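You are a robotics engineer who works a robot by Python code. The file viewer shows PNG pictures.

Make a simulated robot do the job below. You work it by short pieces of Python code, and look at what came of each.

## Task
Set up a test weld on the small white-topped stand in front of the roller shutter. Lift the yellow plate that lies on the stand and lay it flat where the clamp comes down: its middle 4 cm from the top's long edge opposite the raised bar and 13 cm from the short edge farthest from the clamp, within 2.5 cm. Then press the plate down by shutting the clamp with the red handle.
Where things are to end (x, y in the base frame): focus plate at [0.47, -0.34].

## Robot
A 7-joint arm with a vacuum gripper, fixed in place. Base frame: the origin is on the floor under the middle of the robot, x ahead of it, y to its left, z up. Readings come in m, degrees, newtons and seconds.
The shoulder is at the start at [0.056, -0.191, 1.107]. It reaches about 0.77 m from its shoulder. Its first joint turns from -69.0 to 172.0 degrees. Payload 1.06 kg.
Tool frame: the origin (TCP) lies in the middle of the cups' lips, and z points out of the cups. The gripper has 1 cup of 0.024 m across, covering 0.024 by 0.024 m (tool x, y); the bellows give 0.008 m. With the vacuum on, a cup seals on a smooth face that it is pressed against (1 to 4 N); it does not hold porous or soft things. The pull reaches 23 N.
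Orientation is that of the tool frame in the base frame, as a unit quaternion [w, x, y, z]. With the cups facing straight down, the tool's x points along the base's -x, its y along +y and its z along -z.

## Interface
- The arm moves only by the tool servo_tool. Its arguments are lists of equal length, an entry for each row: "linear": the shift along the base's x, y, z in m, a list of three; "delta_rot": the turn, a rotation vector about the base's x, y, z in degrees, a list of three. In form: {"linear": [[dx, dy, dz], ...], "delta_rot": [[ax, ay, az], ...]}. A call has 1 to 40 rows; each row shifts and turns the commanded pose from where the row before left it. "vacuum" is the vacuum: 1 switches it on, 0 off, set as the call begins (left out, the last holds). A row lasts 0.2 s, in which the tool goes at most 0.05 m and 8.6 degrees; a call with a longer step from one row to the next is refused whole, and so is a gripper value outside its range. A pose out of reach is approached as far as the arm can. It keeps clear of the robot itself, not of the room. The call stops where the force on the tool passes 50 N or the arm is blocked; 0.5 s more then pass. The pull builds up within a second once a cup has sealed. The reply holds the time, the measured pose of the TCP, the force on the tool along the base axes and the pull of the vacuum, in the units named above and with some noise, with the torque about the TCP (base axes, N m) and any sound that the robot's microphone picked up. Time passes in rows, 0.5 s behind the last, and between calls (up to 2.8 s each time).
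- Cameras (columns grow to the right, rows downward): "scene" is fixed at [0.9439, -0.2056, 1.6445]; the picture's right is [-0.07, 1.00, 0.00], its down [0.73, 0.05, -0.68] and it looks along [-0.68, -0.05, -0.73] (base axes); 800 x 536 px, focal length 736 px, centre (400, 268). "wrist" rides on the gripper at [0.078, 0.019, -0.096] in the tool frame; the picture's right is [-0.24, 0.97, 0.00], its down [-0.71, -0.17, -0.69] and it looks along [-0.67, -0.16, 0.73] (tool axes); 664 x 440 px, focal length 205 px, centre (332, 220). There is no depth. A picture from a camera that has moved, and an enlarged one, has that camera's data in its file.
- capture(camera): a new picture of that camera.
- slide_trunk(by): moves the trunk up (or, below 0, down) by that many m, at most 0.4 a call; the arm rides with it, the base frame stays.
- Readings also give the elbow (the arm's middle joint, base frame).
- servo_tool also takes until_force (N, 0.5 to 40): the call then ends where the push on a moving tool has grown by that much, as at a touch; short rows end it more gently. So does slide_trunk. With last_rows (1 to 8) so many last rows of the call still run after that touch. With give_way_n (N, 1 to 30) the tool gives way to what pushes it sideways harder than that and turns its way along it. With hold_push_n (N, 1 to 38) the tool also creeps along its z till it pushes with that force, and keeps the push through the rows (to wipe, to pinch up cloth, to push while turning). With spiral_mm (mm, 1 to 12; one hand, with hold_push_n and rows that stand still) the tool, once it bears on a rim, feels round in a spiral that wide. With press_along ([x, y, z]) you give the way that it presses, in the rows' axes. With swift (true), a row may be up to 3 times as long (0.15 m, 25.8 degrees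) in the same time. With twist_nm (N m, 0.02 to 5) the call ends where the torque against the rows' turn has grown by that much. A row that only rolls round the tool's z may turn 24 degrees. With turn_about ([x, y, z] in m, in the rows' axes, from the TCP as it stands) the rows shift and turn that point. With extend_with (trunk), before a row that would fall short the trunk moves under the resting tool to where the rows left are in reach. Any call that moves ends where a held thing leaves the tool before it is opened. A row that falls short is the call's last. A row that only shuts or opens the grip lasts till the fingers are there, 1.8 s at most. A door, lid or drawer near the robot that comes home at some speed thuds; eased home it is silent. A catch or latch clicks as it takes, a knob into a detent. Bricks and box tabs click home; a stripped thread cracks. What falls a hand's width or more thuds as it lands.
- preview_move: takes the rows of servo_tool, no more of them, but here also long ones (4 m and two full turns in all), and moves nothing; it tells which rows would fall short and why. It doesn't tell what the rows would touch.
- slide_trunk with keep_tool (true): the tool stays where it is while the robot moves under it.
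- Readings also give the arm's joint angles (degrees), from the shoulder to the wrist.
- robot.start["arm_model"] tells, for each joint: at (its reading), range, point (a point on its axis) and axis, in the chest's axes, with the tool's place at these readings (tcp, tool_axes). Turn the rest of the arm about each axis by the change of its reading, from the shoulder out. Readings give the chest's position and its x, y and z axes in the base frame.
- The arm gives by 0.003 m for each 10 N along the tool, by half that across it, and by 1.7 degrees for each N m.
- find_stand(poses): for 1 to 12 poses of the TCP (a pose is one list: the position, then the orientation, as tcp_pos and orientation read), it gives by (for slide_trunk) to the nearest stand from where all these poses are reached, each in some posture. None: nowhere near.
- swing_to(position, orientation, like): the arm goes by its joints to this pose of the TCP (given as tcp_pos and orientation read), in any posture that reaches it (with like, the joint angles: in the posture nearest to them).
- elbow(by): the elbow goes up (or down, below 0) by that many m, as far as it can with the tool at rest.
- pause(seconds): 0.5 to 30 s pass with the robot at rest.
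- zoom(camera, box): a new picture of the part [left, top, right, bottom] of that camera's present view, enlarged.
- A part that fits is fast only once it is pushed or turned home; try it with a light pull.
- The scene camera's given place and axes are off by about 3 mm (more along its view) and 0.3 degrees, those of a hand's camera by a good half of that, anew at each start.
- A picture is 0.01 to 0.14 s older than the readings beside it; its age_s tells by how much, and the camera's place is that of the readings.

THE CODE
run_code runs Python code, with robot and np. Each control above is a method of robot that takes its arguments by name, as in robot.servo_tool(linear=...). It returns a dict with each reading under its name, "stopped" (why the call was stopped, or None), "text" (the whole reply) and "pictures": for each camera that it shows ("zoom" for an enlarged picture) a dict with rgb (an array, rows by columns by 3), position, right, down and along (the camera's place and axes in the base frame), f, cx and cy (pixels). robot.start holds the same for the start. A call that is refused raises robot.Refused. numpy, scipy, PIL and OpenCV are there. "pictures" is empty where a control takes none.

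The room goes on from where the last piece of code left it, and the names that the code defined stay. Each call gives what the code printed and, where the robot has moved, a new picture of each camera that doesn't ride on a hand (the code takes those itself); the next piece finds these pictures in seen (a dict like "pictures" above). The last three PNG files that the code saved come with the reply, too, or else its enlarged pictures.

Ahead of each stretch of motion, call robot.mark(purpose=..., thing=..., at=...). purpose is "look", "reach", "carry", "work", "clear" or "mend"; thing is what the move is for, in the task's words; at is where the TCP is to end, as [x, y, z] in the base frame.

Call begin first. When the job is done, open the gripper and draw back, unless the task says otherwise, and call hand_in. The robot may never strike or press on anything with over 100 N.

Request:
begin()

```text
The code runs in /workdir/runs/start0.
time_s: 0.0
tcp_pos: [0.3976, 0.0171, 1.2288]
orientation: [0.0, 0.0, 1.0, 0.001]
force: [0.3, 0.2, -0.2]
wrist_torque: [0.01, 0.02, 0.0]
pull: 0.0
joint angles: [148.6, 11.5, -71.5, 85.2, 124.0, -114.4, 86.9]
elbow: [0.301, -0.2263, 1.2805]
trunk travel left (down, up): [-0.4, 0.092]
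chest position: [0.0381, -0.0002, 1.1165]
chest axes: [[0.9067, -0.0002, -0.4217], [0.0002, 1.0, 0.0], [0.4217, -0.0001, 0.9067]]
at 0 s; pictures: scene
```

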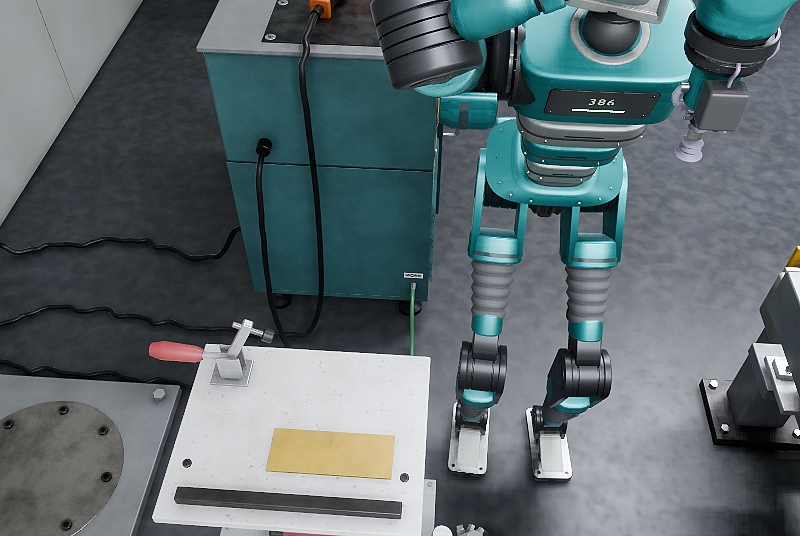

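```python
import json
from PIL import Image
for k,v in robot.start.items():
    if k!='pictures': print(k, v)
p=robot.start['pictures']['scene']
print({k:v for k,v in p.items() if k!='rgb'})
w=robot.capture(camera='wrist')
print({k:v for k,v in w['pictures']['wrist'].items() if k!='rgb'})
Image.fromarray(w['pictures']['wrist']['rgb']).save('w0.png')
z1=robot.zoom(camera='scene',box=[130,300,450,536])
z2=robot.zoom(camera='scene',box=[140,305,290,405])
Image.fromarray(z1['pictures']['zoom']['rgb']).save('z1.png')
Image.fromarray(z2['pictures']['zoom']['rgb']).save('z2.png')
for z in (z1,z2):
    print({k:v for k,v in z['pictures']['zoom'].items() if k!='rgb'}, z['pictures']['zoom']['rgb'].shape)
```

```text
stopped None
text time_s: 0.0
tcp_pos: [0.3976, 0.0171, 1.2288]
orientation: [0.0, 0.0, 1.0, 0.001]
force: [0.3, 0.2, -0.2]
wrist_torque: [0.01, 0.02, 0.0]
pull: 0.0
joint angles: [148.6, 11.5, -71.5, 85.2, 124.0, -114.4, 86.9]
elbow: [0.301, -0.2263, 1.2805]
trunk travel left (down, up): [-0.4, 0.092]
chest position: [0.0381, -0.0002, 1.1165]
chest axes: [[0.9067, -0.0002, -0.4217], [0.0002, 1.0, 0.0], [0.4217, -0.0001, 0.9067]]
time_s 0.0
tcp_pos [0.3976, 0.0171, 1.2288]
orientation [0.0, 0.0, 1.0, 0.001]
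force [0.3, 0.2, -0.2]
wrist_torque [0.01, 0.02, 0.0]
pull 0.0
joint angles [148.6, 11.5, -71.5, 85.2, 124.0, -114.4, 86.9]
elbow [0.301, -0.2263, 1.2805]
trunk travel left (down, up) [-0.4, 0.092]
chest position [0.0381, -0.0002, 1.1165]
chest axes [[0.9067, -0.0002, -0.4217], [0.0002, 1.0, 0.0], [0.4217, -0.0001, 0.9067]]
arm_model {'at': [148.56, 11.45, -71.53, 85.17, 124.01, -114.36, 86.85], 'range': [[-66.0, 170.0], [-23.0, 147.0], [-147.0, 147.0], [2.0, 144.0], [-164.0, 164.0], [-115.0, 115.0], [-172.0, 172.0]], 'point': [[0.02, -0.1244, 0.0], [0.02, -0.1914, 0.0], [0.0663, -0.2094, 0.0757], [0.1693, -0.2246, 0.2616], [0.1729, -0.1515, 0.3199], [0.2023, 0.0174, 0.4197], [0.2255, 0.0174, 0.3699]], 'axis': [[0.0, -1.0, 0.0], [0.8532, 0.0, -0.5216], [0.5113, -0.1986, 0.8362], [-0.842, -0.3105, 0.4411], [-0.1284, 0.9096, 0.3952], [0.9053, -0.0552, 0.4211], [0.4218, 0.0, -0.9067]], 'slides': [False, False, False, False, False, False, False], 'tcp': [0.2795, 0.0174, 0.2538], 'tool_axes': [[-0.9067, 0.0004, -0.4218], [0.0003, 1.0, 0.0002], [0.4218, 0.0, -0.9067]]}
{'position': array([ 0.9439, -0.2056,  1.6445]), 'right': array([-0.0715,  0.9974,  0.    ]), 'down': array([ 0.7296,  0.0523, -0.6819]), 'along': array([-0.6801, -0.0488, -0.7315]), 'f': 736.3, 'cx': 400.0, 'cy': 268.0, 'age_s': 0.024}
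{'position': array([0.3207, 0.0361, 1.3236]), 'right': array([0.2367, 0.9716, 0.0011]), 'down': array([ 0.7079, -0.1733,  0.6848]), 'along': array([ 0.6655, -0.1613, -0.7288]), 'f': 205.4, 'cx': 332.0, 'cy': 220.0, 'age_s': 0.037}
{'position': array([ 0.9439, -0.2056,  1.6445]), 'right': array([-0.0715,  0.9974,  0.    ]), 'down': array([ 0.7296,  0.0523, -0.6819]), 'along': array([-0.6801, -0.0488, -0.7315]), 'f': 1672.3, 'cx': 649.8, 'cy': -72.7, 'age_s': 0.024} (536, 800, 3)
{'position': array([ 0.9439, -0.2056,  1.6445]), 'right': array([-0.0715,  0.9974,  0.    ]), 'down': array([ 0.7296,  0.0523, -0.6819]), 'along': array([-0.6801, -0.0488, -0.7315]), 'f': 3927.1, 'cx': 1386.7, 'cy': -196.0, 'age_s': 0.024} (536, 800, 3)
at 0 s; pictures: w0.png, z1.png, z2.png
```

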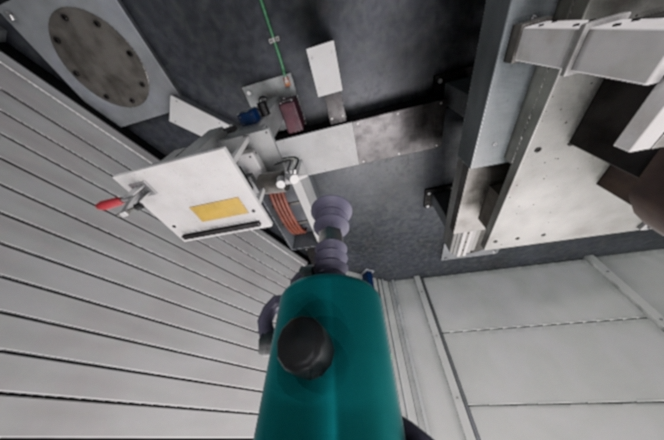

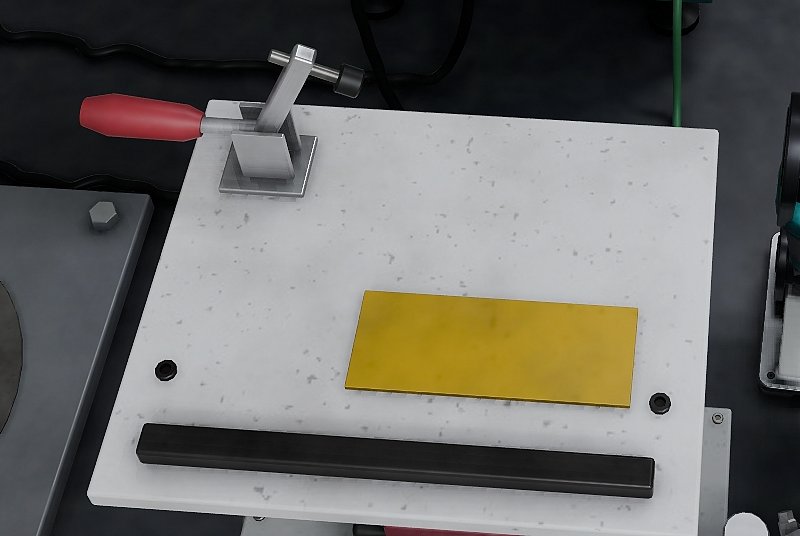

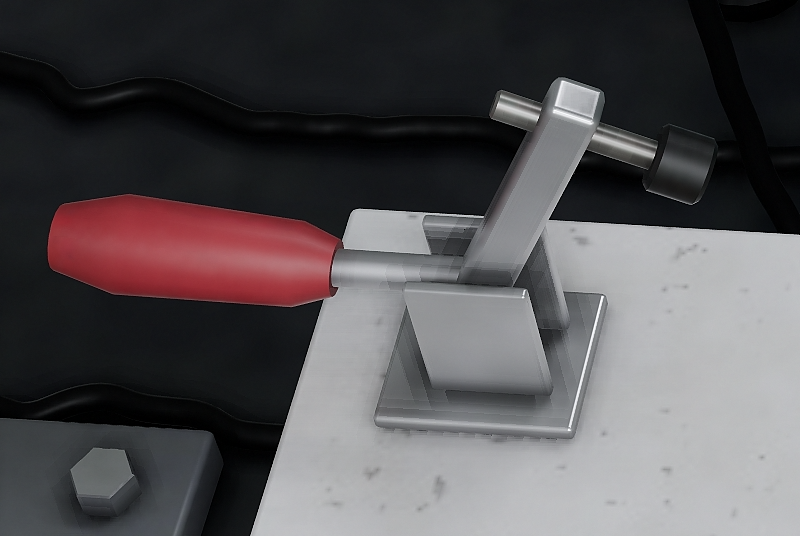

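```python
W0=w['pictures']['wrist']; S0=p
Z1=z1['pictures']['zoom']; Z2=z2['pictures']['zoom']
z3=robot.zoom(camera='wrist',box=[90,130,290,262]); Z3=z3['pictures']['zoom']
z4=robot.zoom(camera='wrist',box=[85,165,195,238]); Z4=z4['pictures']['zoom']
Image.fromarray(Z3['rgb']).save('z3.png');Image.fromarray(Z4['rgb']).save('z4.png')
z5=robot.zoom(camera='scene',box=[260,410,410,510]); Z5=z5['pictures']['zoom']
Image.fromarray(Z5['rgb']).save('z5.png')
for z in (Z3,Z4,Z5):
    print({k:v for k,v in z.items() if k!='rgb'}, z['rgb'].shape)
```

```text
{'position': array([0.3207, 0.0361, 1.3236]), 'right': array([0.2367, 0.9716, 0.0011]), 'down': array([ 0.7079, -0.1733,  0.6848]), 'along': array([ 0.6655, -0.1613, -0.7288]), 'f': 681.9, 'cx': 803.4, 'cy': 299.7, 'age_s': 0.037} (440, 664, 3)
{'position': array([0.3207, 0.0361, 1.3236]), 'right': array([0.2367, 0.9716, 0.0011]), 'down': array([ 0.7079, -0.1733,  0.6848]), 'along': array([ 0.6655, -0.1613, -0.7288]), 'f': 1238.0, 'cx': 1489.3, 'cy': 331.5, 'age_s': 0.037} (440, 664, 3)
{'position': array([ 0.9439, -0.2056,  1.6445]), 'right': array([-0.0715,  0.9974,  0.    ]), 'down': array([ 0.7296,  0.0523, -0.6819]), 'along': array([-0.6801, -0.0488, -0.7315]), 'f': 3927.1, 'cx': 746.7, 'cy': -756.0, 'age_s': 0.024} (536, 800, 3)
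at 0 s; pictures: z3.png, z4.png, z5.png
```

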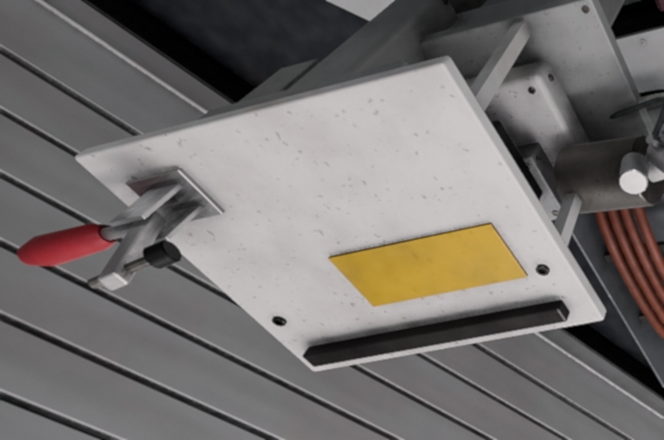

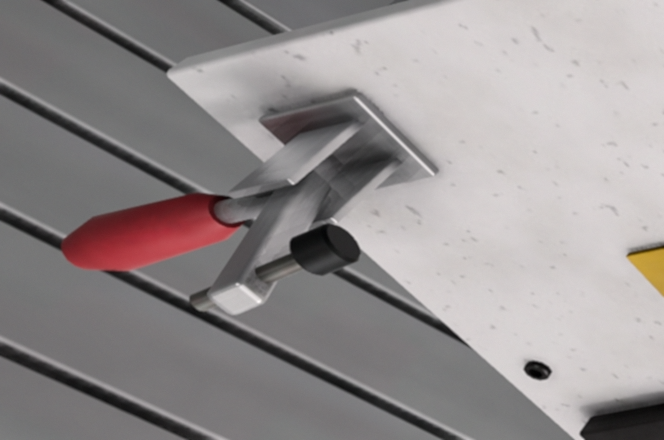

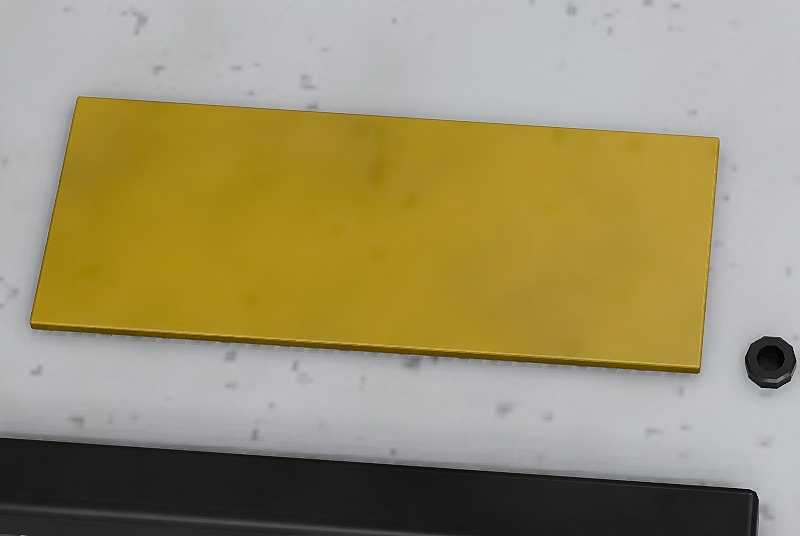

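```python
def ray(c,u,v):
    d=np.array(c['along'])+np.array(c['right'])*(u-c['cx'])/c['f']+np.array(c['down'])*(v-c['cy'])/c['f']
    return np.array(c['position']),d/np.linalg.norm(d)
def tri(*obs):
    A=np.zeros((3,3));b=np.zeros(3);R=[]
    for c,u,v in obs:
        o,d=ray(c,u,v);M=np.eye(3)-np.outer(d,d);A+=M;b+=M@o;R.append((o,M))
    x=np.linalg.solve(A,b)
    return x,[round(float(np.linalg.norm(M@(x-o)))*1000,1) for o,M in R]
def onz(c,u,v,z):
    o,d=ray(c,u,v);return o+d*(z-o[2])/d[2]
def proj(c,x):
    r=np.array(x)-c['position'];zz=r@c['along']
    return np.array([c['cx']+c['f']*(r@c['right'])/zz,c['cy']+c['f']*(r@c['down'])/zz])
np.set_printoptions(precision=4,suppress=True)
P={
'pl_near_R':[(Z5,78,97),(Z3,330,257)],
'pl_near_L':[(Z5,719,138),(Z3,491,223)],
'pl_far_L':[(Z5,700,367),(Z3,527,274)],
'pl_far_R':[(Z5,31,323),(Z3,374,306)],
'top_near_R':[(Z2,352,210),(Z4,168,73)],
'top_near_L':[(Z1,718,130),(Z3,445,61)],
'top_far_R':[(Z1,88,494),(Z3,314,371)],
'boltR':[(Z1,166,369),(Z3,279,321)],
'boltL':[(Z1,660,402),(Z3,542,270)],
'handle_tip':[(Z2,52,238),(Z4,66,250)],
'handle_root':[(Z2,337,266),(Z4,222,210)],
'arm_tip':[(Z2,578,98),(Z4,237,298)],
'pad':[(Z2,680,164),(Z4,325,249)],
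'pad_face':[(Z2,706,171),(Z4,343,243)],
'spindle_end':[(Z2,497,105),(Z4,197,302)],
'base_near_L':[(Z2,605,295),(Z4,357,97)],
'base_far_L':[(Z2,574,432),(Z4,436,173)],
}
T={}
for k,v in P.items():
    x,e=tri(*v);T[k]=x;print(k,x,e)
```

```text
pl_near_R [ 0.5423 -0.3678  0.948 ] [2.3, 2.3]
pl_near_L [ 0.5421 -0.2386  0.9487] [1.8, 1.8]
pl_far_L [ 0.5907 -0.2387  0.9475] [1.5, 1.5]
pl_far_R [ 0.5917 -0.3679  0.9484] [1.7, 1.7]
top_near_R [ 0.4349 -0.471   0.9449] [2.1, 2.1]
top_near_L [ 0.4345 -0.2053  0.9447] [2.3, 2.3]
top_far_R [ 0.6481 -0.4702  0.9453] [1.6, 1.6]
boltR [ 0.5887 -0.4513  0.9478] [1.8, 1.8]
boltL [ 0.5888 -0.2252  0.9489] [1.5, 1.5]
handle_tip [ 0.4727 -0.5186  0.9839] [0.3, 0.3]
handle_root [ 0.4734 -0.4582  0.9788] [1.2, 1.2]
arm_tip [ 0.4742 -0.3974  1.0405] [1.7, 1.7]
pad [ 0.4744 -0.3798  1.0218] [1.4, 1.4]
pad_face [ 0.4746 -0.3747  1.0201] [1.5, 1.5]
spindle_end [ 0.4743 -0.4144  1.0377] [1.1, 1.1]
base_near_L [ 0.457  -0.4088  0.9498] [2.0, 2.0]
base_far_L [ 0.4914 -0.4085  0.949 ] [1.6, 1.6]
at 0 s; pictures: none, as the robot has not moved
```

```python
z6=robot.zoom(camera='scene',box=[560,0,800,180]); Z6=z6['pictures']['zoom']
Image.fromarray(Z6['rgb']).save('z6.png')
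z7=robot.zoom(camera='scene',box=[150,0,560,330]); Z7=z7['pictures']['zoom']
Image.fromarray(Z7['rgb']).save('z7.png')
tcp=np.array(robot.start['tcp_pos'])
for h in (0,0.02,0.04,0.06,0.08,0.1,0.12,0.183):
    x=tcp+[0,0,h]; print(h,proj(Z6,x),'px per mm',Z6['f']/((x-Z6['position'])@Z6['along'])/1000)
print(proj(Z6,W0['position']))
print('casters',onz(S0,280,305,0),onz(S0,412,313,0))
for z in (0.08,0.1,0.12): print(z,onz(S0,255,290,z),onz(S0,428,300,z))
for z in (0.7,0.8,0.85,0.9,0.95,1.0): print(z,onz(S0,206,54,z),onz(S0,197,50,z))
```

```text
0 [470.3693 456.7276] px per mm 3.2983559577445782
0.02 [489.7553 403.0525] px per mm 3.372580016945037
0.04 [510.0338 346.9062] px per mm 3.450221560998818
0.06 [531.268  288.1137] px per mm 3.5315221775437253
0.08 [553.5271 226.4837] px per mm 3.616746774710062
0.1 [576.8871 161.8055] px per mm 3.7061864646202856
0.12 [601.4317  93.8473] px per mm 3.80016188557911
0.183 [ 687.5894 -144.7025] px per mm 4.130038615088764
[577.1914  41.2668]
casters [-0.4129 -0.6538  0.    ] [-0.4103 -0.268   0.    ]
0.08 [-0.3966 -0.7126  0.08  ] [-0.3944 -0.2233  0.08  ]
0.1 [-0.3795 -0.7061  0.1   ] [-0.3773 -0.223   0.1   ]
0.12 [-0.3623 -0.6996  0.12  ] [-0.3602 -0.2228  0.12  ]
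0.7 [-0.6027 -0.7844  0.7   ] [-0.6191 -0.8107  0.7   ]
0.8 [-0.439  -0.7231  0.8   ] [-0.4536 -0.7466  0.8   ]
0.85 [-0.3571 -0.6924  0.85  ] [-0.3709 -0.7146  0.85  ]
0.9 [-0.2752 -0.6618  0.9   ] [-0.2881 -0.6825  0.9   ]
0.95 [-0.1934 -0.6312  0.95  ] [-0.2054 -0.6505  0.95  ]
1.0 [-0.1115 -0.6005  1.    ] [-0.1226 -0.6185  1.    ]
at 0 s; pictures: z6.png, z7.png
```

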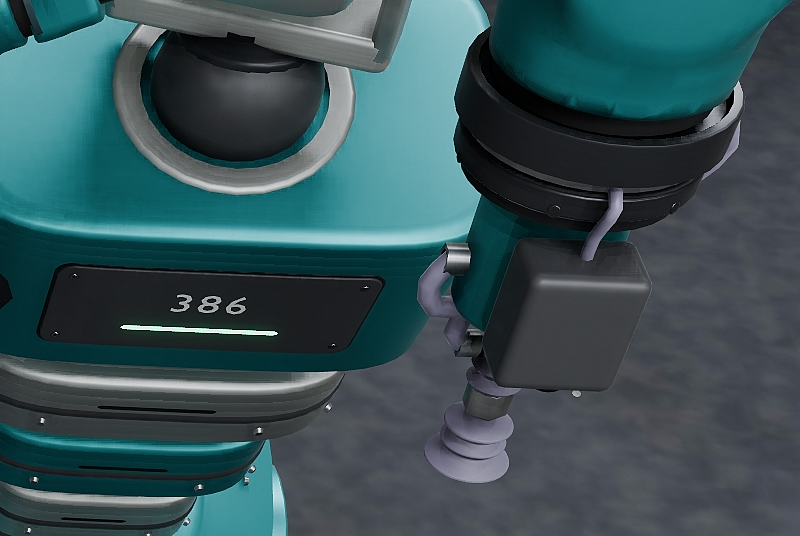

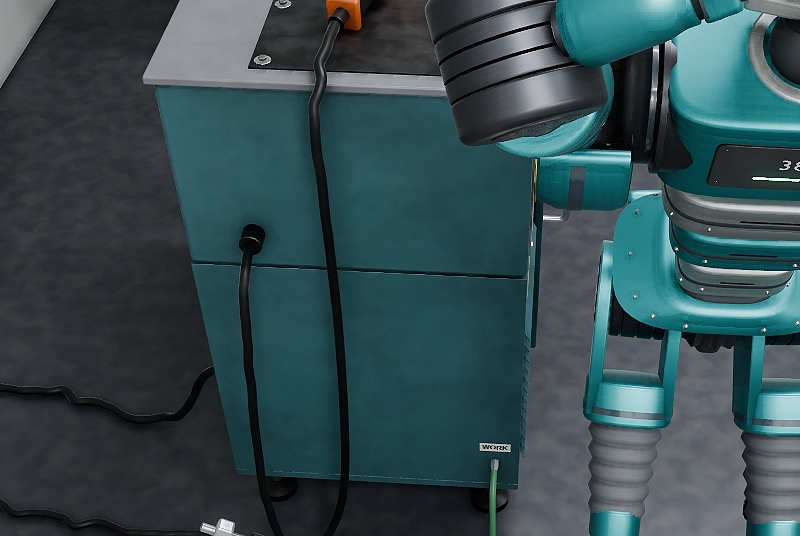

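```python
from scipy.spatial.transform import Rotation as Rot, Slerp
from scipy.interpolate import CubicSpline, PchipInterpolator
def q2R(q): return Rot.from_quat([q[1],q[2],q[3],q[0]])
def R2q(R):
    x=R.as_quat(); return [float(x[3]),float(x[0]),float(x[1]),float(x[2])]
Rdown=q2R([0,0,1,0])
# plate corners on the plane
zc=0.948
for c,pts in ((Z5,[(78,97),(719,138),(700,367),(31,323)]),(Z3,[(330,257),(491,223),(527,274),(374,306)])):
    X=np.array([onz(c,u,v,zc) for u,v in pts]); print(X, X.mean(0))
lin=[[0.169,-0.300,-0.24],[0,0,-0.04],[0,0,0.03],[-0.093,-0.032,0],[0,0,-0.03],[0,0,0.04],[-0.08,-0.03,0.03],[0.03,-0.16,-0.04],[0.07,0,-0.03],[0,0.01,0.05],[0,0.04,0.04]]
for tilt in (20,30):
    a=90-tilt
    rot=[[0,0,0]]*6+[[0,-a*0.4,0],[0,-a*0.6,0]]+[[0,0,0]]*3
    r=robot.preview_move(linear=lin,delta_rot=rot)
    print(r['text'])
    print({k:v for k,v in r.items() if k not in('text','pictures')})
```

```text
[[ 0.5405 -0.3697  0.948 ]
 [ 0.5406 -0.2401  0.948 ]
 [ 0.5901 -0.24    0.948 ]
 [ 0.5902 -0.3695  0.948 ]] [ 0.5653 -0.3048  0.948 ]
[[ 0.5428 -0.365   0.948 ]
 [ 0.5431 -0.2373  0.948 ]
 [ 0.5908 -0.2368  0.948 ]
 [ 0.5923 -0.3663  0.948 ]] [ 0.5673 -0.3014  0.948 ]
would fall short: row 9 (row 9: joint 3 at its end (1 is at the shoulder); short by 0.006 m and 1.0 degrees; another posture of the arm reaches the last pose; with extend_with the robot looks for a place from which the rows are in reach)
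{'stopped': None, 'would fall short': 'row 9 (row 9: joint 3 at its end (1 is at the shoulder); short by 0.006 m and 1.0 degrees; another posture of the arm reaches the last pose; with extend_with the robot looks for a place from which the rows are in reach)'}
every row is in reach
{'stopped': None, 'every row is in reach': ''}
at 0 s; pictures: scene
```

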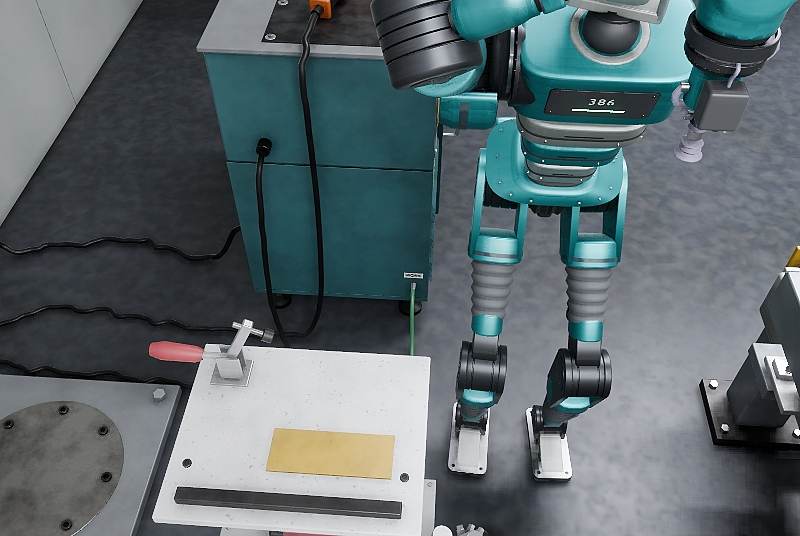

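```python
state={'r':robot.start}
def rows(p0,R0,wps,Rs=None,step=0.04,rstep=7.0,nmin=4):
    pts=np.array([p0]+list(wps),float)
    Rs=[R0]+(list(Rs) if Rs is not None else [R0]*len(wps))
    seg=[max(np.linalg.norm(pts[i+1]-pts[i])/step,np.degrees((Rs[i+1]*Rs[i].inv()).magnitude())/rstep,1e-3) for i in range(len(wps))]
    s=np.r_[0,np.cumsum(seg)]
    f=PchipInterpolator(s,pts) if len(pts)>2 else (lambda t: pts[0]+np.outer(t/s[-1],pts[1]-pts[0]))
    sl=Slerp(s,Rot.concatenate(Rs))
    n=max(nmin,int(np.ceil(s[-1]))+3)
    while True:
        v=np.minimum(1,np.minimum(np.arange(1,n+1),np.arange(n,0,-1))/3.0-0.05)
        t=np.clip(np.r_[0,np.cumsum(v)]/v.sum()*s[-1],0,s[-1])
        X=f(t);RR=sl(t)
        lin=np.diff(X,axis=0);rot=np.array([(RR[i+1]*RR[i].inv()).as_rotvec(degrees=True) for i in range(n)])
        if np.linalg.norm(lin,axis=1).max()<0.049 and np.linalg.norm(rot,axis=1).max()<8.4: break
        n+=1
    return lin.tolist(),rot.tolist(),X,RR
def cur():
    r=state['r'];return np.array(r['tcp_pos']),q2R(r['orientation'])
def run(lin,rot=None,**k):
    if rot is None: rot=[[0,0,0]]*len(lin)
    r=robot.servo_tool(linear=lin,delta_rot=rot,**k);state['r']=r;print(r['text']);return r
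def cap(cam,name=None):
    c=robot.capture(camera=cam)['pictures'][cam]
    if name: Image.fromarray(c['rgb']).save(name)
    return c
def zm(cam,box,name=None):
    c=robot.zoom(camera=cam,box=box)['pictures']['zoom']
    if name: Image.fromarray(c['rgb']).save(name)
    return c
p0,R0=cur()
lin,rot,X,RR=rows(p0,R0,[[0.545,-0.25,1.05],[0.5665,-0.284,0.975]],[Rdown,Rdown])
print(len(lin),robot.preview_move(linear=lin,delta_rot=rot)['text'])
robot.mark(purpose='reach',thing='yellow plate',at=[0.5665,-0.284,0.948])
r=run(lin,rot)
W1=cap('wrist','w1.png')
Z8=zm('scene',[200,280,500,500],'z8.png')
```

```text
14 every row is in reach
time_s: 3.2
tcp_pos: [0.5671, -0.2832, 0.9725]
orientation: [-0.001, 0.0, 1.0, 0.001]
force: [-0.5, 0.2, -0.5]
wrist_torque: [-0.04, -0.01, 0.0]
pull: 0.1
joint angles: [126.9, 43.5, -98.1, 80.7, 98.3, -91.2, 36.7]
elbow: [0.2914, -0.3778, 1.1468]
joints allow a turn about the tool's z of: [130.0, -200.0]
trunk travel left (down, up): [-0.4, 0.092]
chest position: [0.0396, 0.0003, 1.112]
chest axes: [[0.9028, 0.0, -0.43], [0.0, 1.0, 0.0], [0.43, 0.0, 0.9028]]
at 3 s; pictures: scene, w1.png, z8.png
```

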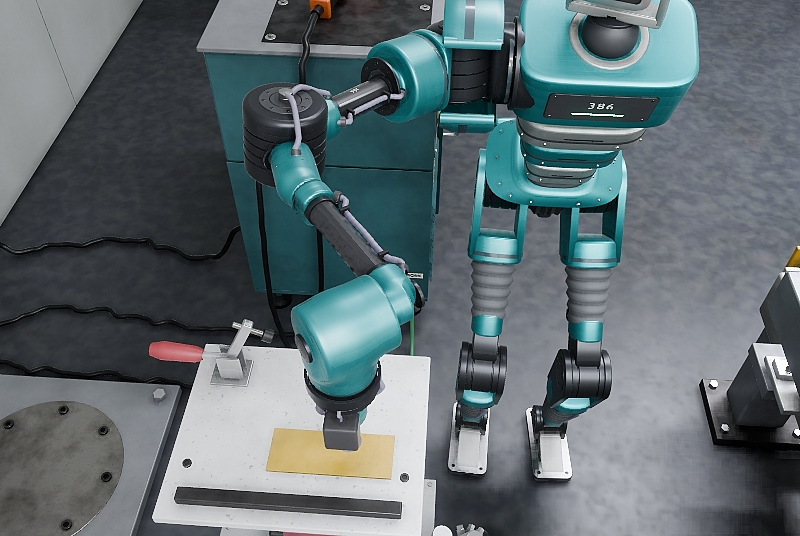

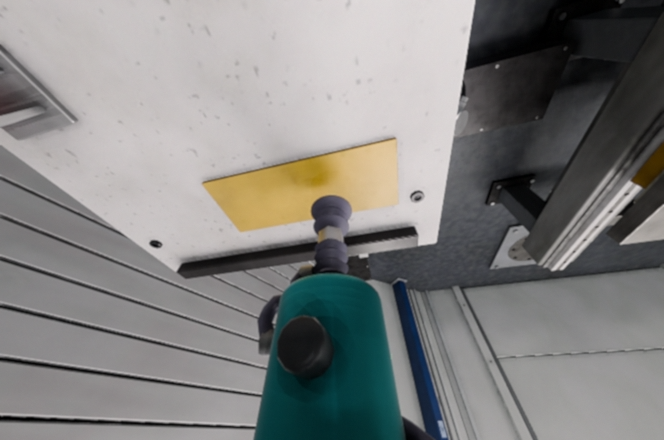

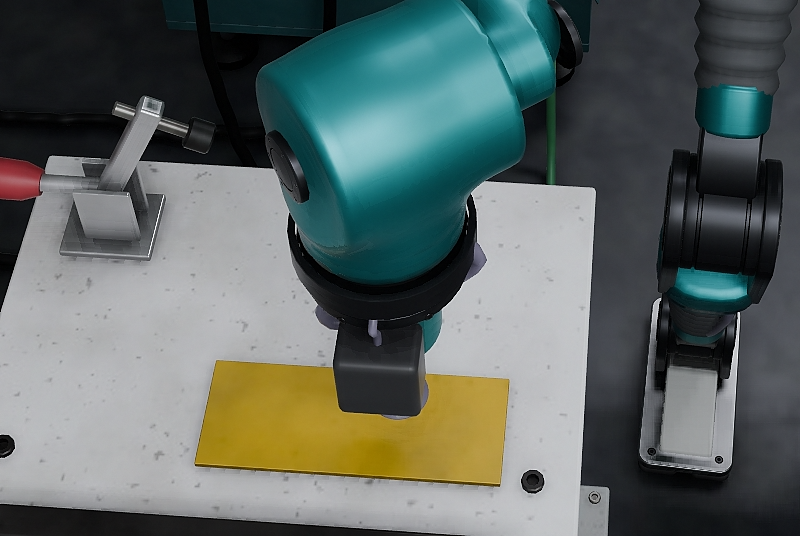

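```python
Z9=zm('wrist',[190,110,440,275],'z9.png')
Z10=zm('wrist',[0,20,150,170],'z10.png')
obs=[(203,183),(396,138),(398,205),(240,231)]
o5=[(78,97),(719,138),(700,367),(31,323)]
o3=[(330,257),(491,223),(527,274),(374,306)]
for a,b,c in zip(obs,o5,o3):
    print(onz(W1,*a,0.948),tri((W1,*a),(Z5,*b),(Z3,*c)))
print(onz(W1,77,121,0.9495))
# gripper box
p1,_=cur()
def rel(c,t):
    d=dict(c);d['position']=c['position']-t;return d
A=rel(Z6,tcp);B=rel(Z8,p1)
for a,b in (((497,386),(339,409)),((612,390),(420,415)),((533,280),(334,369)),((652,287),(420,374))):
    print(tri((A,*a),(B,*b)))
```

```text
[ 0.5427 -0.369   0.948 ] (array([ 0.5424, -0.368 ,  0.9483]), [0.5, 2.1, 2.5])
[ 0.5425 -0.2388  0.948 ] (array([ 0.5422, -0.2387,  0.9486]), [0.2, 1.7, 1.8])
[ 0.5944 -0.2387  0.948 ] (array([ 0.5916, -0.2387,  0.9489]), [1.6, 1.5, 2.2])
[ 0.5917 -0.3697  0.948 ] (array([ 0.5915, -0.3684,  0.9484]), [0.9, 1.3, 2.2])
[ 0.491  -0.4087  0.9495]
(array([ 0.0374, -0.0162,  0.0539]), [1.3, 1.3])
(array([0.0376, 0.0148, 0.054 ]), [1.0, 1.0])
(array([ 0.0388, -0.0161,  0.0877]), [0.0, 0.0])
(array([0.0375, 0.0154, 0.0861]), [0.2, 0.2])
at 3 s; pictures: z9.png, z10.png
```

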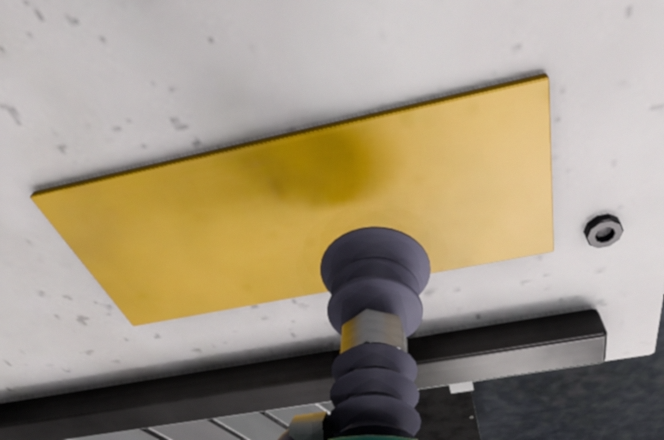

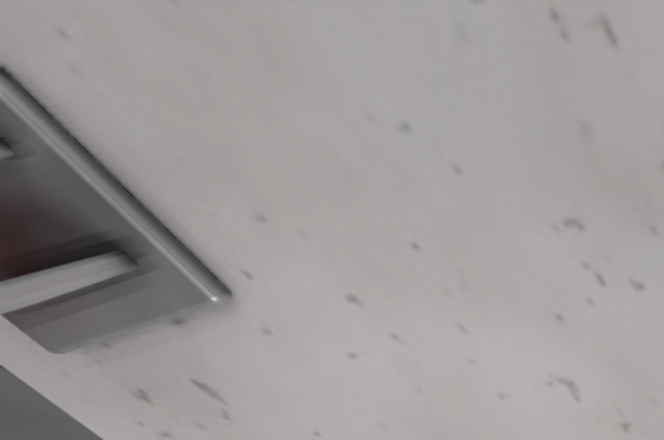

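```python
robot.mark(purpose='reach',thing='yellow plate',at=[0.567,-0.2835,0.945])
lin=[[0,0,-0.005]]*4+[[0,0,-0.003]]*4
r=run(lin,vacuum=1,until_force=3.0)
print(r['stopped'])
```

```text
time_s: 5.3
tcp_pos: [0.5669, -0.2846, 0.9493]
orientation: [-0.001, 0.0, 1.0, 0.002]
force: [-0.4, -0.2, 1.0]
wrist_torque: [0.01, -0.04, -0.02]
pull: 22.2
joint angles: [124.2, 44.1, -98.3, 81.5, 96.6, -88.8, 36.9]
elbow: [0.2924, -0.3815, 1.1345]
joints allow a turn about the tool's z of: [130.0, -210.0]
trunk travel left (down, up): [-0.396, 0.097]
chest position: [0.0395, 0.0003, 1.1119]
chest axes: [[0.9029, 0.0, -0.4299], [0.0, 1.0, 0.0], [0.4299, 0.0, 0.9029]]
stopped in row 8: the force on the tool changed by as much as was asked; the commanded pose now lies on the row's line, as far along as the tool got
stopped in row 8: the force on the tool changed by as much as was asked; the commanded pose now lies on the row's line, as far along as the tool got
at 5 s; pictures: scene
```

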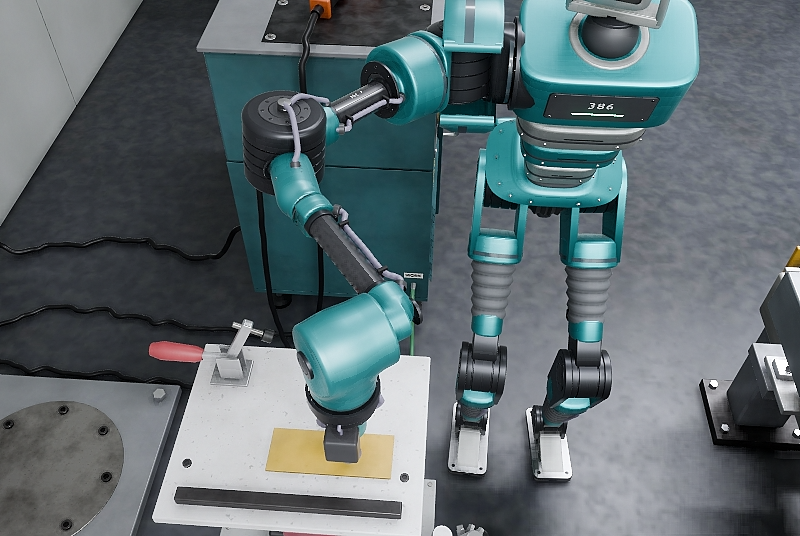

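```python
p0,R0=cur()
goal=np.array([0.4745,-0.3162,0.9493])
lin,rot,X,RR=rows(p0,R0,[[p0[0]-0.002,p0[1],0.972],[0.525,-0.298,0.983],[0.478,-0.3150,0.976],[goal[0],goal[1],0.964]],[R0]*4,step=0.018)
print(len(lin));print(X)
robot.mark(purpose='carry',thing='yellow plate',at=goal.tolist())
r=run(lin,rot)
W2=cap('wrist','w2.png')
Z11=zm('scene',[170,290,440,470],'z11.png')
```

```text
11
[[ 0.5669 -0.2846  0.9493]
 [ 0.5668 -0.2846  0.9546]
 [ 0.5661 -0.2846  0.965 ]
 [ 0.5635 -0.2849  0.974 ]
 [ 0.5515 -0.2887  0.9792]
 [ 0.5345 -0.2947  0.9824]
 [ 0.5193 -0.3     0.9829]
 [ 0.5031 -0.3059  0.9819]
 [ 0.4879 -0.3114  0.9796]
 [ 0.4783 -0.3149  0.9762]
 [ 0.4753 -0.3159  0.969 ]
 [ 0.4745 -0.3162  0.964 ]]
time_s: 7.8
tcp_pos: [0.4738, -0.3152, 0.9635]
orientation: [-0.001, 0.0, 1.0, 0.002]
force: [-0.1, 0.6, -2.0]
wrist_torque: [0.06, 0.0, 0.01]
pull: 22.7
joint angles: [125.3, 63.2, -96.0, 107.8, 95.6, -91.8, 44.5]
elbow: [0.2148, -0.4486, 1.1333]
joints allow a turn about the tool's z of: [120.0, -210.0]
trunk travel left (down, up): [-0.396, 0.097]
chest position: [0.0378, 0.0005, 1.1165]
chest axes: [[0.9075, 0.0, -0.4201], [0.0, 1.0, 0.0001], [0.4201, -0.0001, 0.9075]]
at 8 s; pictures: scene, w2.png, z11.png
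```

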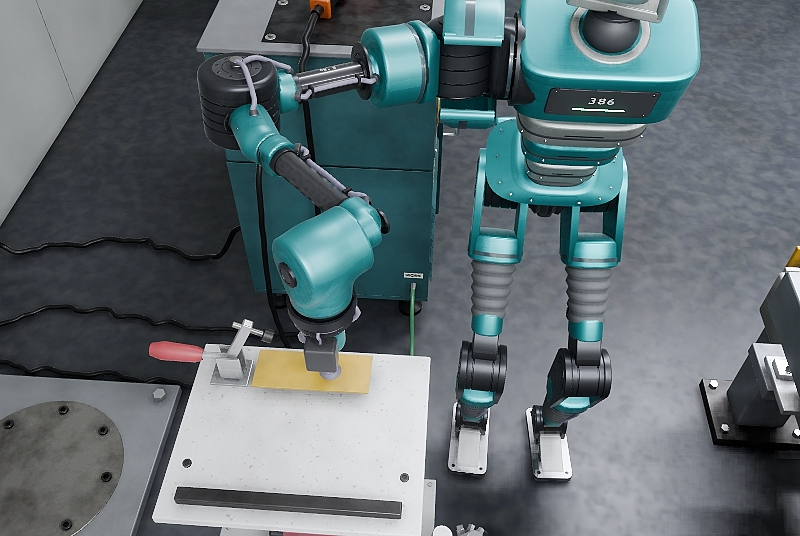

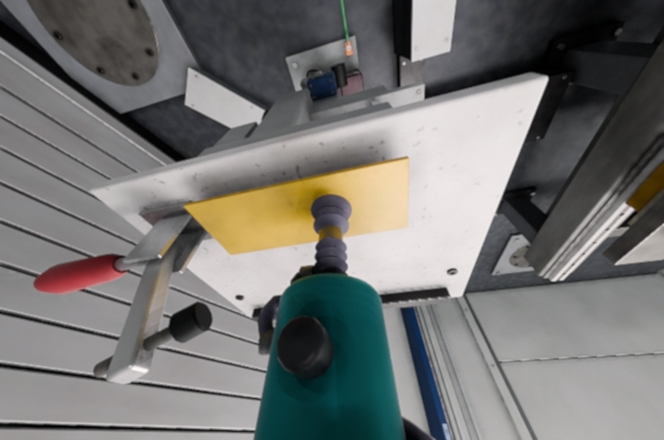

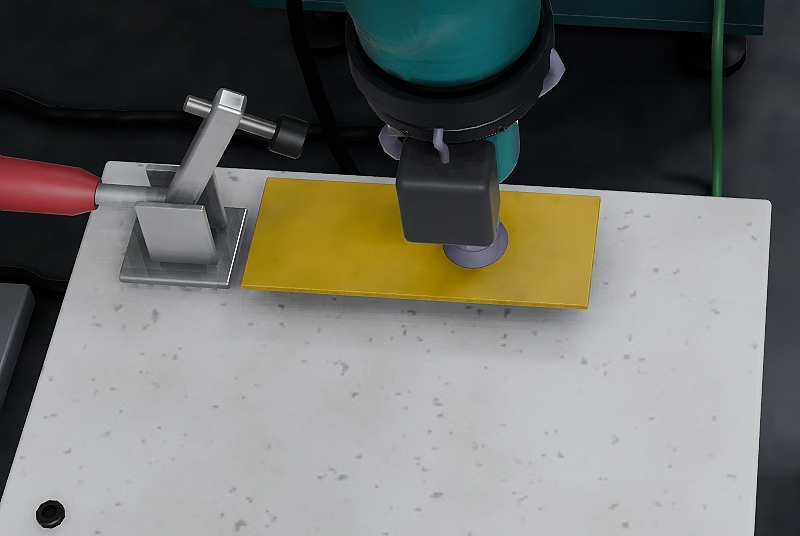

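```python
for a,b in (((183,205),(267,178)),((408,157),(600,197)),((408,227),(588,306)),((231,254),(242,286))):
    print(tri((W2,*a),(Z11,*b)))
print('top near L',tri((W2,548,76),(Z11,771,202)),'near R',tri((W2,90,191),(Z11,105,162)))
Z12=zm('wrist',[20,170,260,400],'z12.png')
Z13=zm('scene',[140,305,290,405],'z13.png')
```

```text
(array([ 0.4497, -0.4016,  0.963 ]), [0.4, 0.4])
(array([ 0.4496, -0.2722,  0.9637]), [0.2, 0.2])
(array([ 0.4993, -0.2718,  0.9639]), [0.2, 0.2])
(array([ 0.4991, -0.401 ,  0.9625]), [0.4, 0.4])
top near L (array([ 0.4344, -0.2067,  0.9462]), [0.2, 0.2]) near R (array([ 0.4346, -0.4723,  0.9458]), [0.8, 0.8])
at 8 s; pictures: z12.png, z13.png
```

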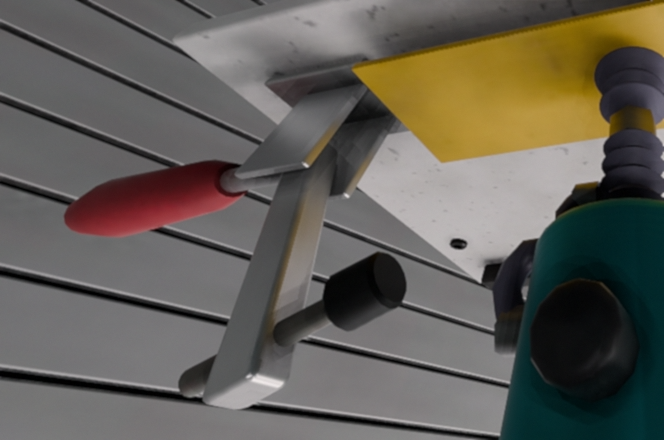

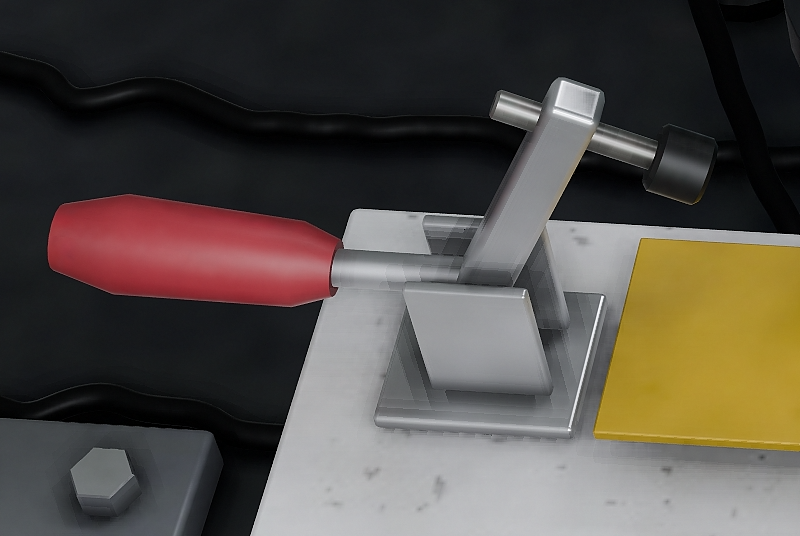

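```python
robot.mark(purpose='carry',thing='yellow plate',at=[0.474,-0.3155,0.949])
r=run([[0,0,-0.005]]*2+[[0,0,-0.003]]*4,until_force=3.0)
for k,(a,b) in {
'tip':((68,218),(52,238)),
'root':((228,180),(337,266)),
'armtip':((243,392),(578,98)),
'padface':((390,279),(706,171)),
'spindle_end':((187,385),(497,105)),
'cheek near top L':((308,166),(545,222)),
'cheek near top R':((236,176),(424,217)),
'cheek far top L':((347,195),(526,292)),
}.items():
    print(k,tri((Z12,*a),(Z13,*b)))
def onx(c,u,v,x):
    o,d=ray(c,u,v);return o+d*(x-o[0])/d[0]
for nm,uv in {'tip':(52,238),'wide':(122,245),'wide_top':(130,195),'wide_bot':(114,294),'neck':(300,263),'root':(337,266),'rod_end':(462,270)}.items():
    print(nm,onx(Z13,*uv,0.4742))
print(onx(Z13,406,287,0.4865),onx(Z13,527,291,0.4865),onx(Z13,432,390,0.4865),onx(Z13,552,394,0.4865))
```

```text
time_s: 9.4
tcp_pos: [0.4747, -0.3165, 0.9489]
orientation: [-0.001, 0.0, 1.0, 0.002]
force: [0.3, -0.2, -1.7]
wrist_torque: [0.06, 0.0, 0.02]
pull: 22.9
joint angles: [123.5, 63.3, -96.3, 108.0, 94.3, -90.2, 44.5]
elbow: [0.2147, -0.4446, 1.1298]
joints allow a turn about the tool's z of: [120.0, -210.0]
trunk travel left (down, up): [-0.401, 0.092]
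chest position: [0.0377, 0.0006, 1.1164]
chest axes: [[0.9075, 0.0, -0.4201], [0.0, 1.0, 0.0], [0.4201, 0.0, 0.9075]]
stopped in row 5: the force on the tool changed by as much as was asked; the commanded pose now lies on the row's line, as far along as the tool got
tip (array([ 0.4722, -0.5189,  0.9856]), [1.8, 1.8])
root (array([ 0.4728, -0.4589,  0.9797]), [0.0, 0.0])
armtip (array([ 0.4731, -0.3984,  1.0409]), [0.3, 0.3])
padface (array([ 0.4737, -0.3754,  1.0204]), [0.4, 0.4])
spindle_end (array([ 0.4737, -0.4151,  1.0387]), [0.2, 0.2])
cheek near top L (array([ 0.4651, -0.4148,  0.9875]), [1.0, 1.0])
cheek near top R (array([ 0.4647, -0.4408,  0.9868]), [0.5, 0.5])
cheek far top L (array([ 0.4819, -0.4154,  0.9867]), [0.5, 0.5])
tip [ 0.4742 -0.5176  0.9856]
wide [ 0.4742 -0.503   0.9846]
wide_top [ 0.4742 -0.4971  1.0022]
wide_bot [ 0.4742 -0.509   0.9667]
neck [ 0.4742 -0.4659  0.9819]
root [ 0.4742 -0.4581  0.9816]
rod_end [ 0.4742 -0.4316  0.9828]
[ 0.4865 -0.4384  0.9931] [ 0.4865 -0.4133  0.9942] [ 0.4865 -0.4397  0.9564] [ 0.4865 -0.4139  0.9576]
at 9 s; pictures: scene
```

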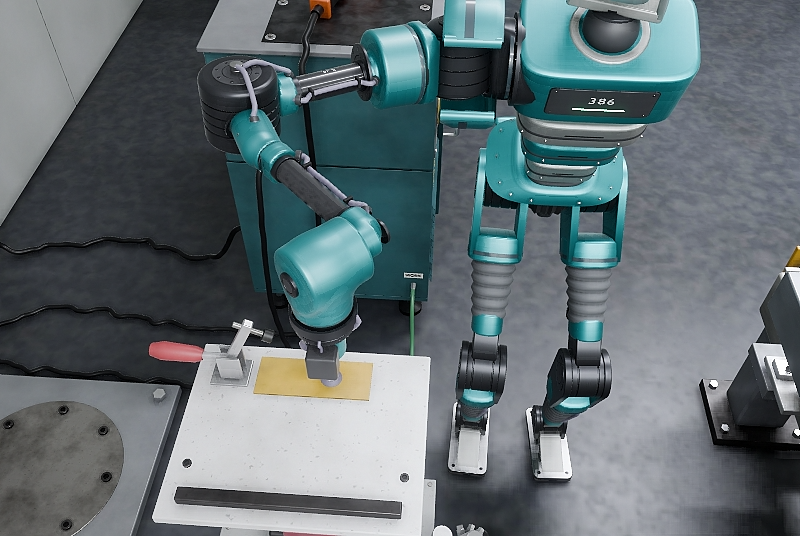

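```python
print('round plate',tri((W0,100,57),(S0,35,468)))
print('shutter foot',onz(W0,5,55,0),onz(W0,160,160,0),onz(W2,5,45,0),onz(W2,170,160,0))
PIV=np.array([0.4735,-0.4275,0.9785])
def Rp(a): return Rot.from_rotvec([0,-a,0],degrees=True)*Rdown
def handle_pose(phi,tau=30,r=0.072,gap=0.0185,back=0.024):
    f=np.radians(phi);t=np.array([np.cos(np.radians(tau)),0,-np.sin(np.radians(tau))])
    u=np.array([0,-np.cos(f),np.sin(f)]);n=np.array([0,np.sin(f),np.cos(f)])
    m=np.cross(t,u);m/=np.linalg.norm(m)
    if m@n<0:m=-m
    return PIV+r*u-gap*m+back*t
tau=30
t=np.array([np.cos(np.radians(tau)),0,-np.sin(np.radians(tau))])
entry=handle_pose(4.5,gap=0.030,r=0.074)
print('entry',entry)
for f in (4.5,20,40,60,70,80): print(f,handle_pose(f))
p0,R0=cur()
wps=[[0.473,-0.316,0.972],[0.437,-0.343,1.005],[0.415,-0.44,1.008],entry-0.062*t,entry-0.03*t]
Rs=[R0,Rp(16),Rp(44),Rp(60),Rp(60)]
lin,rot,X,RR=rows(p0,R0,wps,Rs,step=0.03,rstep=7)
lin2=[(0.012*t).tolist(),(0.011*t).tolist(),(0.007*t).tolist()]
# clearance check with spheres
tool=[((0,0,-0.004),0.012),((0,0,-0.02),0.009),((0,0,-0.04),0.01),((0,0,-0.07),0.022),((0,-0.025,-0.065),0.012),((-0.025,0,-0.068),0.024),((0.02,0,-0.078),0.014),((0,0,-0.11),0.042),((0,0,-0.17),0.065),((0.078,0.019,-0.096),0.02)]
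def segd(p,a,b):
    a=np.array(a);b=np.array(b);s=np.clip((p-a)@(b-a)/((b-a)@(b-a)),0,1);return np.linalg.norm(p-a-s*(b-a))
def boxd(p,lo,hi): return np.linalg.norm(np.maximum(0,np.maximum(np.array(lo)-p,p-np.array(hi))))
def clear(x,R):
    out={}
    for c,rad in tool:
        p=x+R.apply(c)
        for k,d in (('top',boxd(p,[0.4345,-0.472,0.93],[0.65,-0.206,0.946])),('cheek',boxd(p,[0.456,-0.445,0.94],[0.492,-0.408,0.988])),('arm',segd(p,PIV,[0.4735,-0.398,1.041])-0.008),('spin',segd(p,[0.4735,-0.415,1.039],[0.4735,-0.376,1.02])-0.009),('handle',segd(p,PIV,[0.4735,-0.512,0.985])-0.0105)):
            out[k]=min(out.get(k,9),round(float(d-rad),3))
    return out
for x,R in zip(list(X)+[entry-0.018*t,entry],list(RR)+[Rp(60)]*2): print(x,clear(x,R))
arc=np.array([entry]+[handle_pose(f) for f in np.arange(5,91,8)])
L=lin+lin2+np.diff(arc,axis=0).tolist()
print(len(lin),len(L),robot.preview_move(linear=L,delta_rot=rot+[[0,0,0]]*(len(L)-len(rot)))['text'])
```

```text
round plate (array([ 0.1427, -1.1549, -0.0166]), [9.7, 9.7])
shutter foot [ 0.0313 -1.5854  0.    ] [ 0.6916 -1.2797  0.    ] [ 0.1437 -1.5554  0.    ] [ 0.7062 -1.2953  0.    ]
entry [ 0.4793 -0.5033  0.9464]
4.5 [ 0.4851 -0.5005  0.9562]
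20 [ 0.4855 -0.5007  0.9758]
40 [ 0.4868 -0.4935  0.9998]
60 [ 0.4892 -0.4789  1.02  ]
70 [ 0.4907 -0.4692  1.028 ]
80 [ 0.4924 -0.4581  1.0342]
[ 0.4747 -0.3165  0.9489] {'top': -0.005, 'cheek': 0.059, 'arm': 0.033, 'spin': 0.014, 'handle': 0.07}
[ 0.4745 -0.3162  0.9575] {'top': 0.003, 'cheek': 0.063, 'arm': 0.036, 'spin': 0.014, 'handle': 0.074}
[ 0.4729 -0.316   0.9727] {'top': 0.019, 'cheek': 0.071, 'arm': 0.037, 'spin': 0.018, 'handle': 0.082}
[ 0.4617 -0.3217  0.9895] {'top': 0.036, 'cheek': 0.074, 'arm': 0.036, 'spin': 0.028, 'handle': 0.085}
[ 0.4439 -0.3348  1.0022] {'top': 0.048, 'cheek': 0.064, 'arm': 0.042, 'spin': 0.032, 'handle': 0.079}
[ 0.4338 -0.3495  1.0056] {'top': 0.051, 'cheek': 0.055, 'arm': 0.04, 'spin': 0.029, 'handle': 0.071}
[ 0.4266 -0.3685  1.0066] {'top': 0.053, 'cheek': 0.043, 'arm': 0.039, 'spin': 0.029, 'handle': 0.06}
[ 0.4207 -0.3912  1.0074] {'top': 0.055, 'cheek': 0.035, 'arm': 0.038, 'spin': 0.036, 'handle': 0.051}
[ 0.4166 -0.4155  1.0078] {'top': 0.056, 'cheek': 0.036, 'arm': 0.039, 'spin': 0.044, 'handle': 0.046}
[ 0.415  -0.4394  1.008 ] {'top': 0.057, 'cheek': 0.037, 'arm': 0.046, 'spin': 0.051, 'handle': 0.046}
[ 0.4166 -0.4685  1.0014] {'top': 0.05, 'cheek': 0.039, 'arm': 0.057, 'spin': 0.067, 'handle': 0.041}
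[ 0.4211 -0.4962  0.9869] {'top': 0.04, 'cheek': 0.052, 'arm': 0.069, 'spin': 0.089, 'handle': 0.033}
[ 0.4294 -0.5033  0.9737] {'top': 0.032, 'cheek': 0.054, 'arm': 0.07, 'spin': 0.094, 'handle': 0.026}
[ 0.4449 -0.5033  0.9653] {'top': 0.026, 'cheek': 0.048, 'arm': 0.063, 'spin': 0.084, 'handle': 0.014}
[ 0.4533 -0.5033  0.9614] {'top': 0.024, 'cheek': 0.047, 'arm': 0.061, 'spin': 0.08, 'handle': 0.009}
[ 0.4637 -0.5033  0.9554] {'top': 0.021, 'cheek': 0.046, 'arm': 0.06, 'spin': 0.075, 'handle': 0.007}
[ 0.4793 -0.5033  0.9464] {'top': 0.019, 'cheek': 0.04, 'arm': 0.057, 'spin': 0.071, 'handle': 0.01}
14 28 every row is in reach
at 9 s; pictures: scene
```

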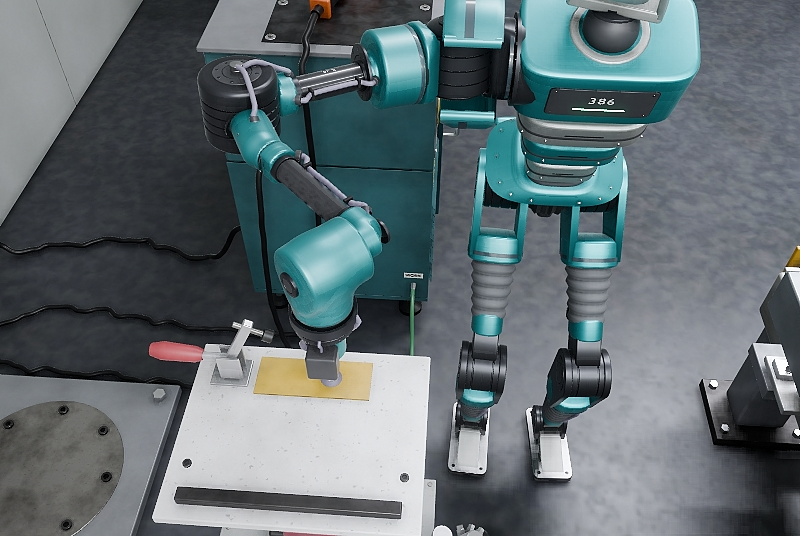

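```python
p0,R0=cur()
robot.mark(purpose='clear',thing='yellow plate',at=[0.474,-0.316,0.969])
r=run([[0,0,0]]*3+[[0,0,0.004],[0,0,0.008],[0,0,0.008]],vacuum=0)
assert r['pull']<2 and abs(r['force'][2])<1.2
p0,R0=cur()
wps=[[0.437,-0.343,1.005],[0.415,-0.44,1.008],entry-0.062*t,entry-0.034*t]
Rs=[Rp(16),Rp(44),Rp(60),Rp(60)]
lin,rot,X,RR=rows(p0,R0,wps,Rs,step=0.03,rstep=7)
robot.mark(purpose='reach',thing='red handle',at=entry.tolist())
r=run(lin,rot)
W3=cap('wrist','w3.png')
Z14=zm('scene',[110,250,400,444],'z14.png')
```

```text
time_s: 11.3
tcp_pos: [0.4764, -0.3147, 0.9688]
orientation: [-0.001, 0.0, 1.0, 0.002]
force: [-0.3, 1.2, 0.4]
wrist_torque: [-0.02, 0.03, -0.01]
pull: 0.1
joint angles: [125.2, 62.9, -94.7, 107.4, 96.0, -92.9, 44.5]
elbow: [0.214, -0.4463, 1.1352]
joints allow a turn about the tool's z of: [120.0, -210.0]
trunk travel left (down, up): [-0.401, 0.092]
chest position: [0.0378, 0.0006, 1.1165]
chest axes: [[0.9075, 0.0, -0.4201], [0.0, 1.0, 0.0], [0.4201, 0.0, 0.9075]]
time_s: 14.3
tcp_pos: [0.4498, -0.5052, 0.9625]
orientation: [0.5, 0.0, 0.866, -0.003]
force: [0.0, -0.8, -0.9]
wrist_torque: [0.05, 0.02, 0.02]
pull: 0.1
joint angles: [123.8, 106.3, -110.9, 118.0, 51.2, -22.8, 34.8]
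elbow: [0.0019, -0.4895, 1.0808]
joints allow a turn about the tool's z of: [150.0, -320.0]
trunk travel left (down, up): [-0.401, 0.092]
chest position: [0.0401, -0.0005, 1.1074]
chest axes: [[0.9003, 0.0, -0.4353], [0.0, 1.0, 0.0], [0.4353, 0.0, 0.9003]]
at 14 s; pictures: scene, w3.png, z14.png
```

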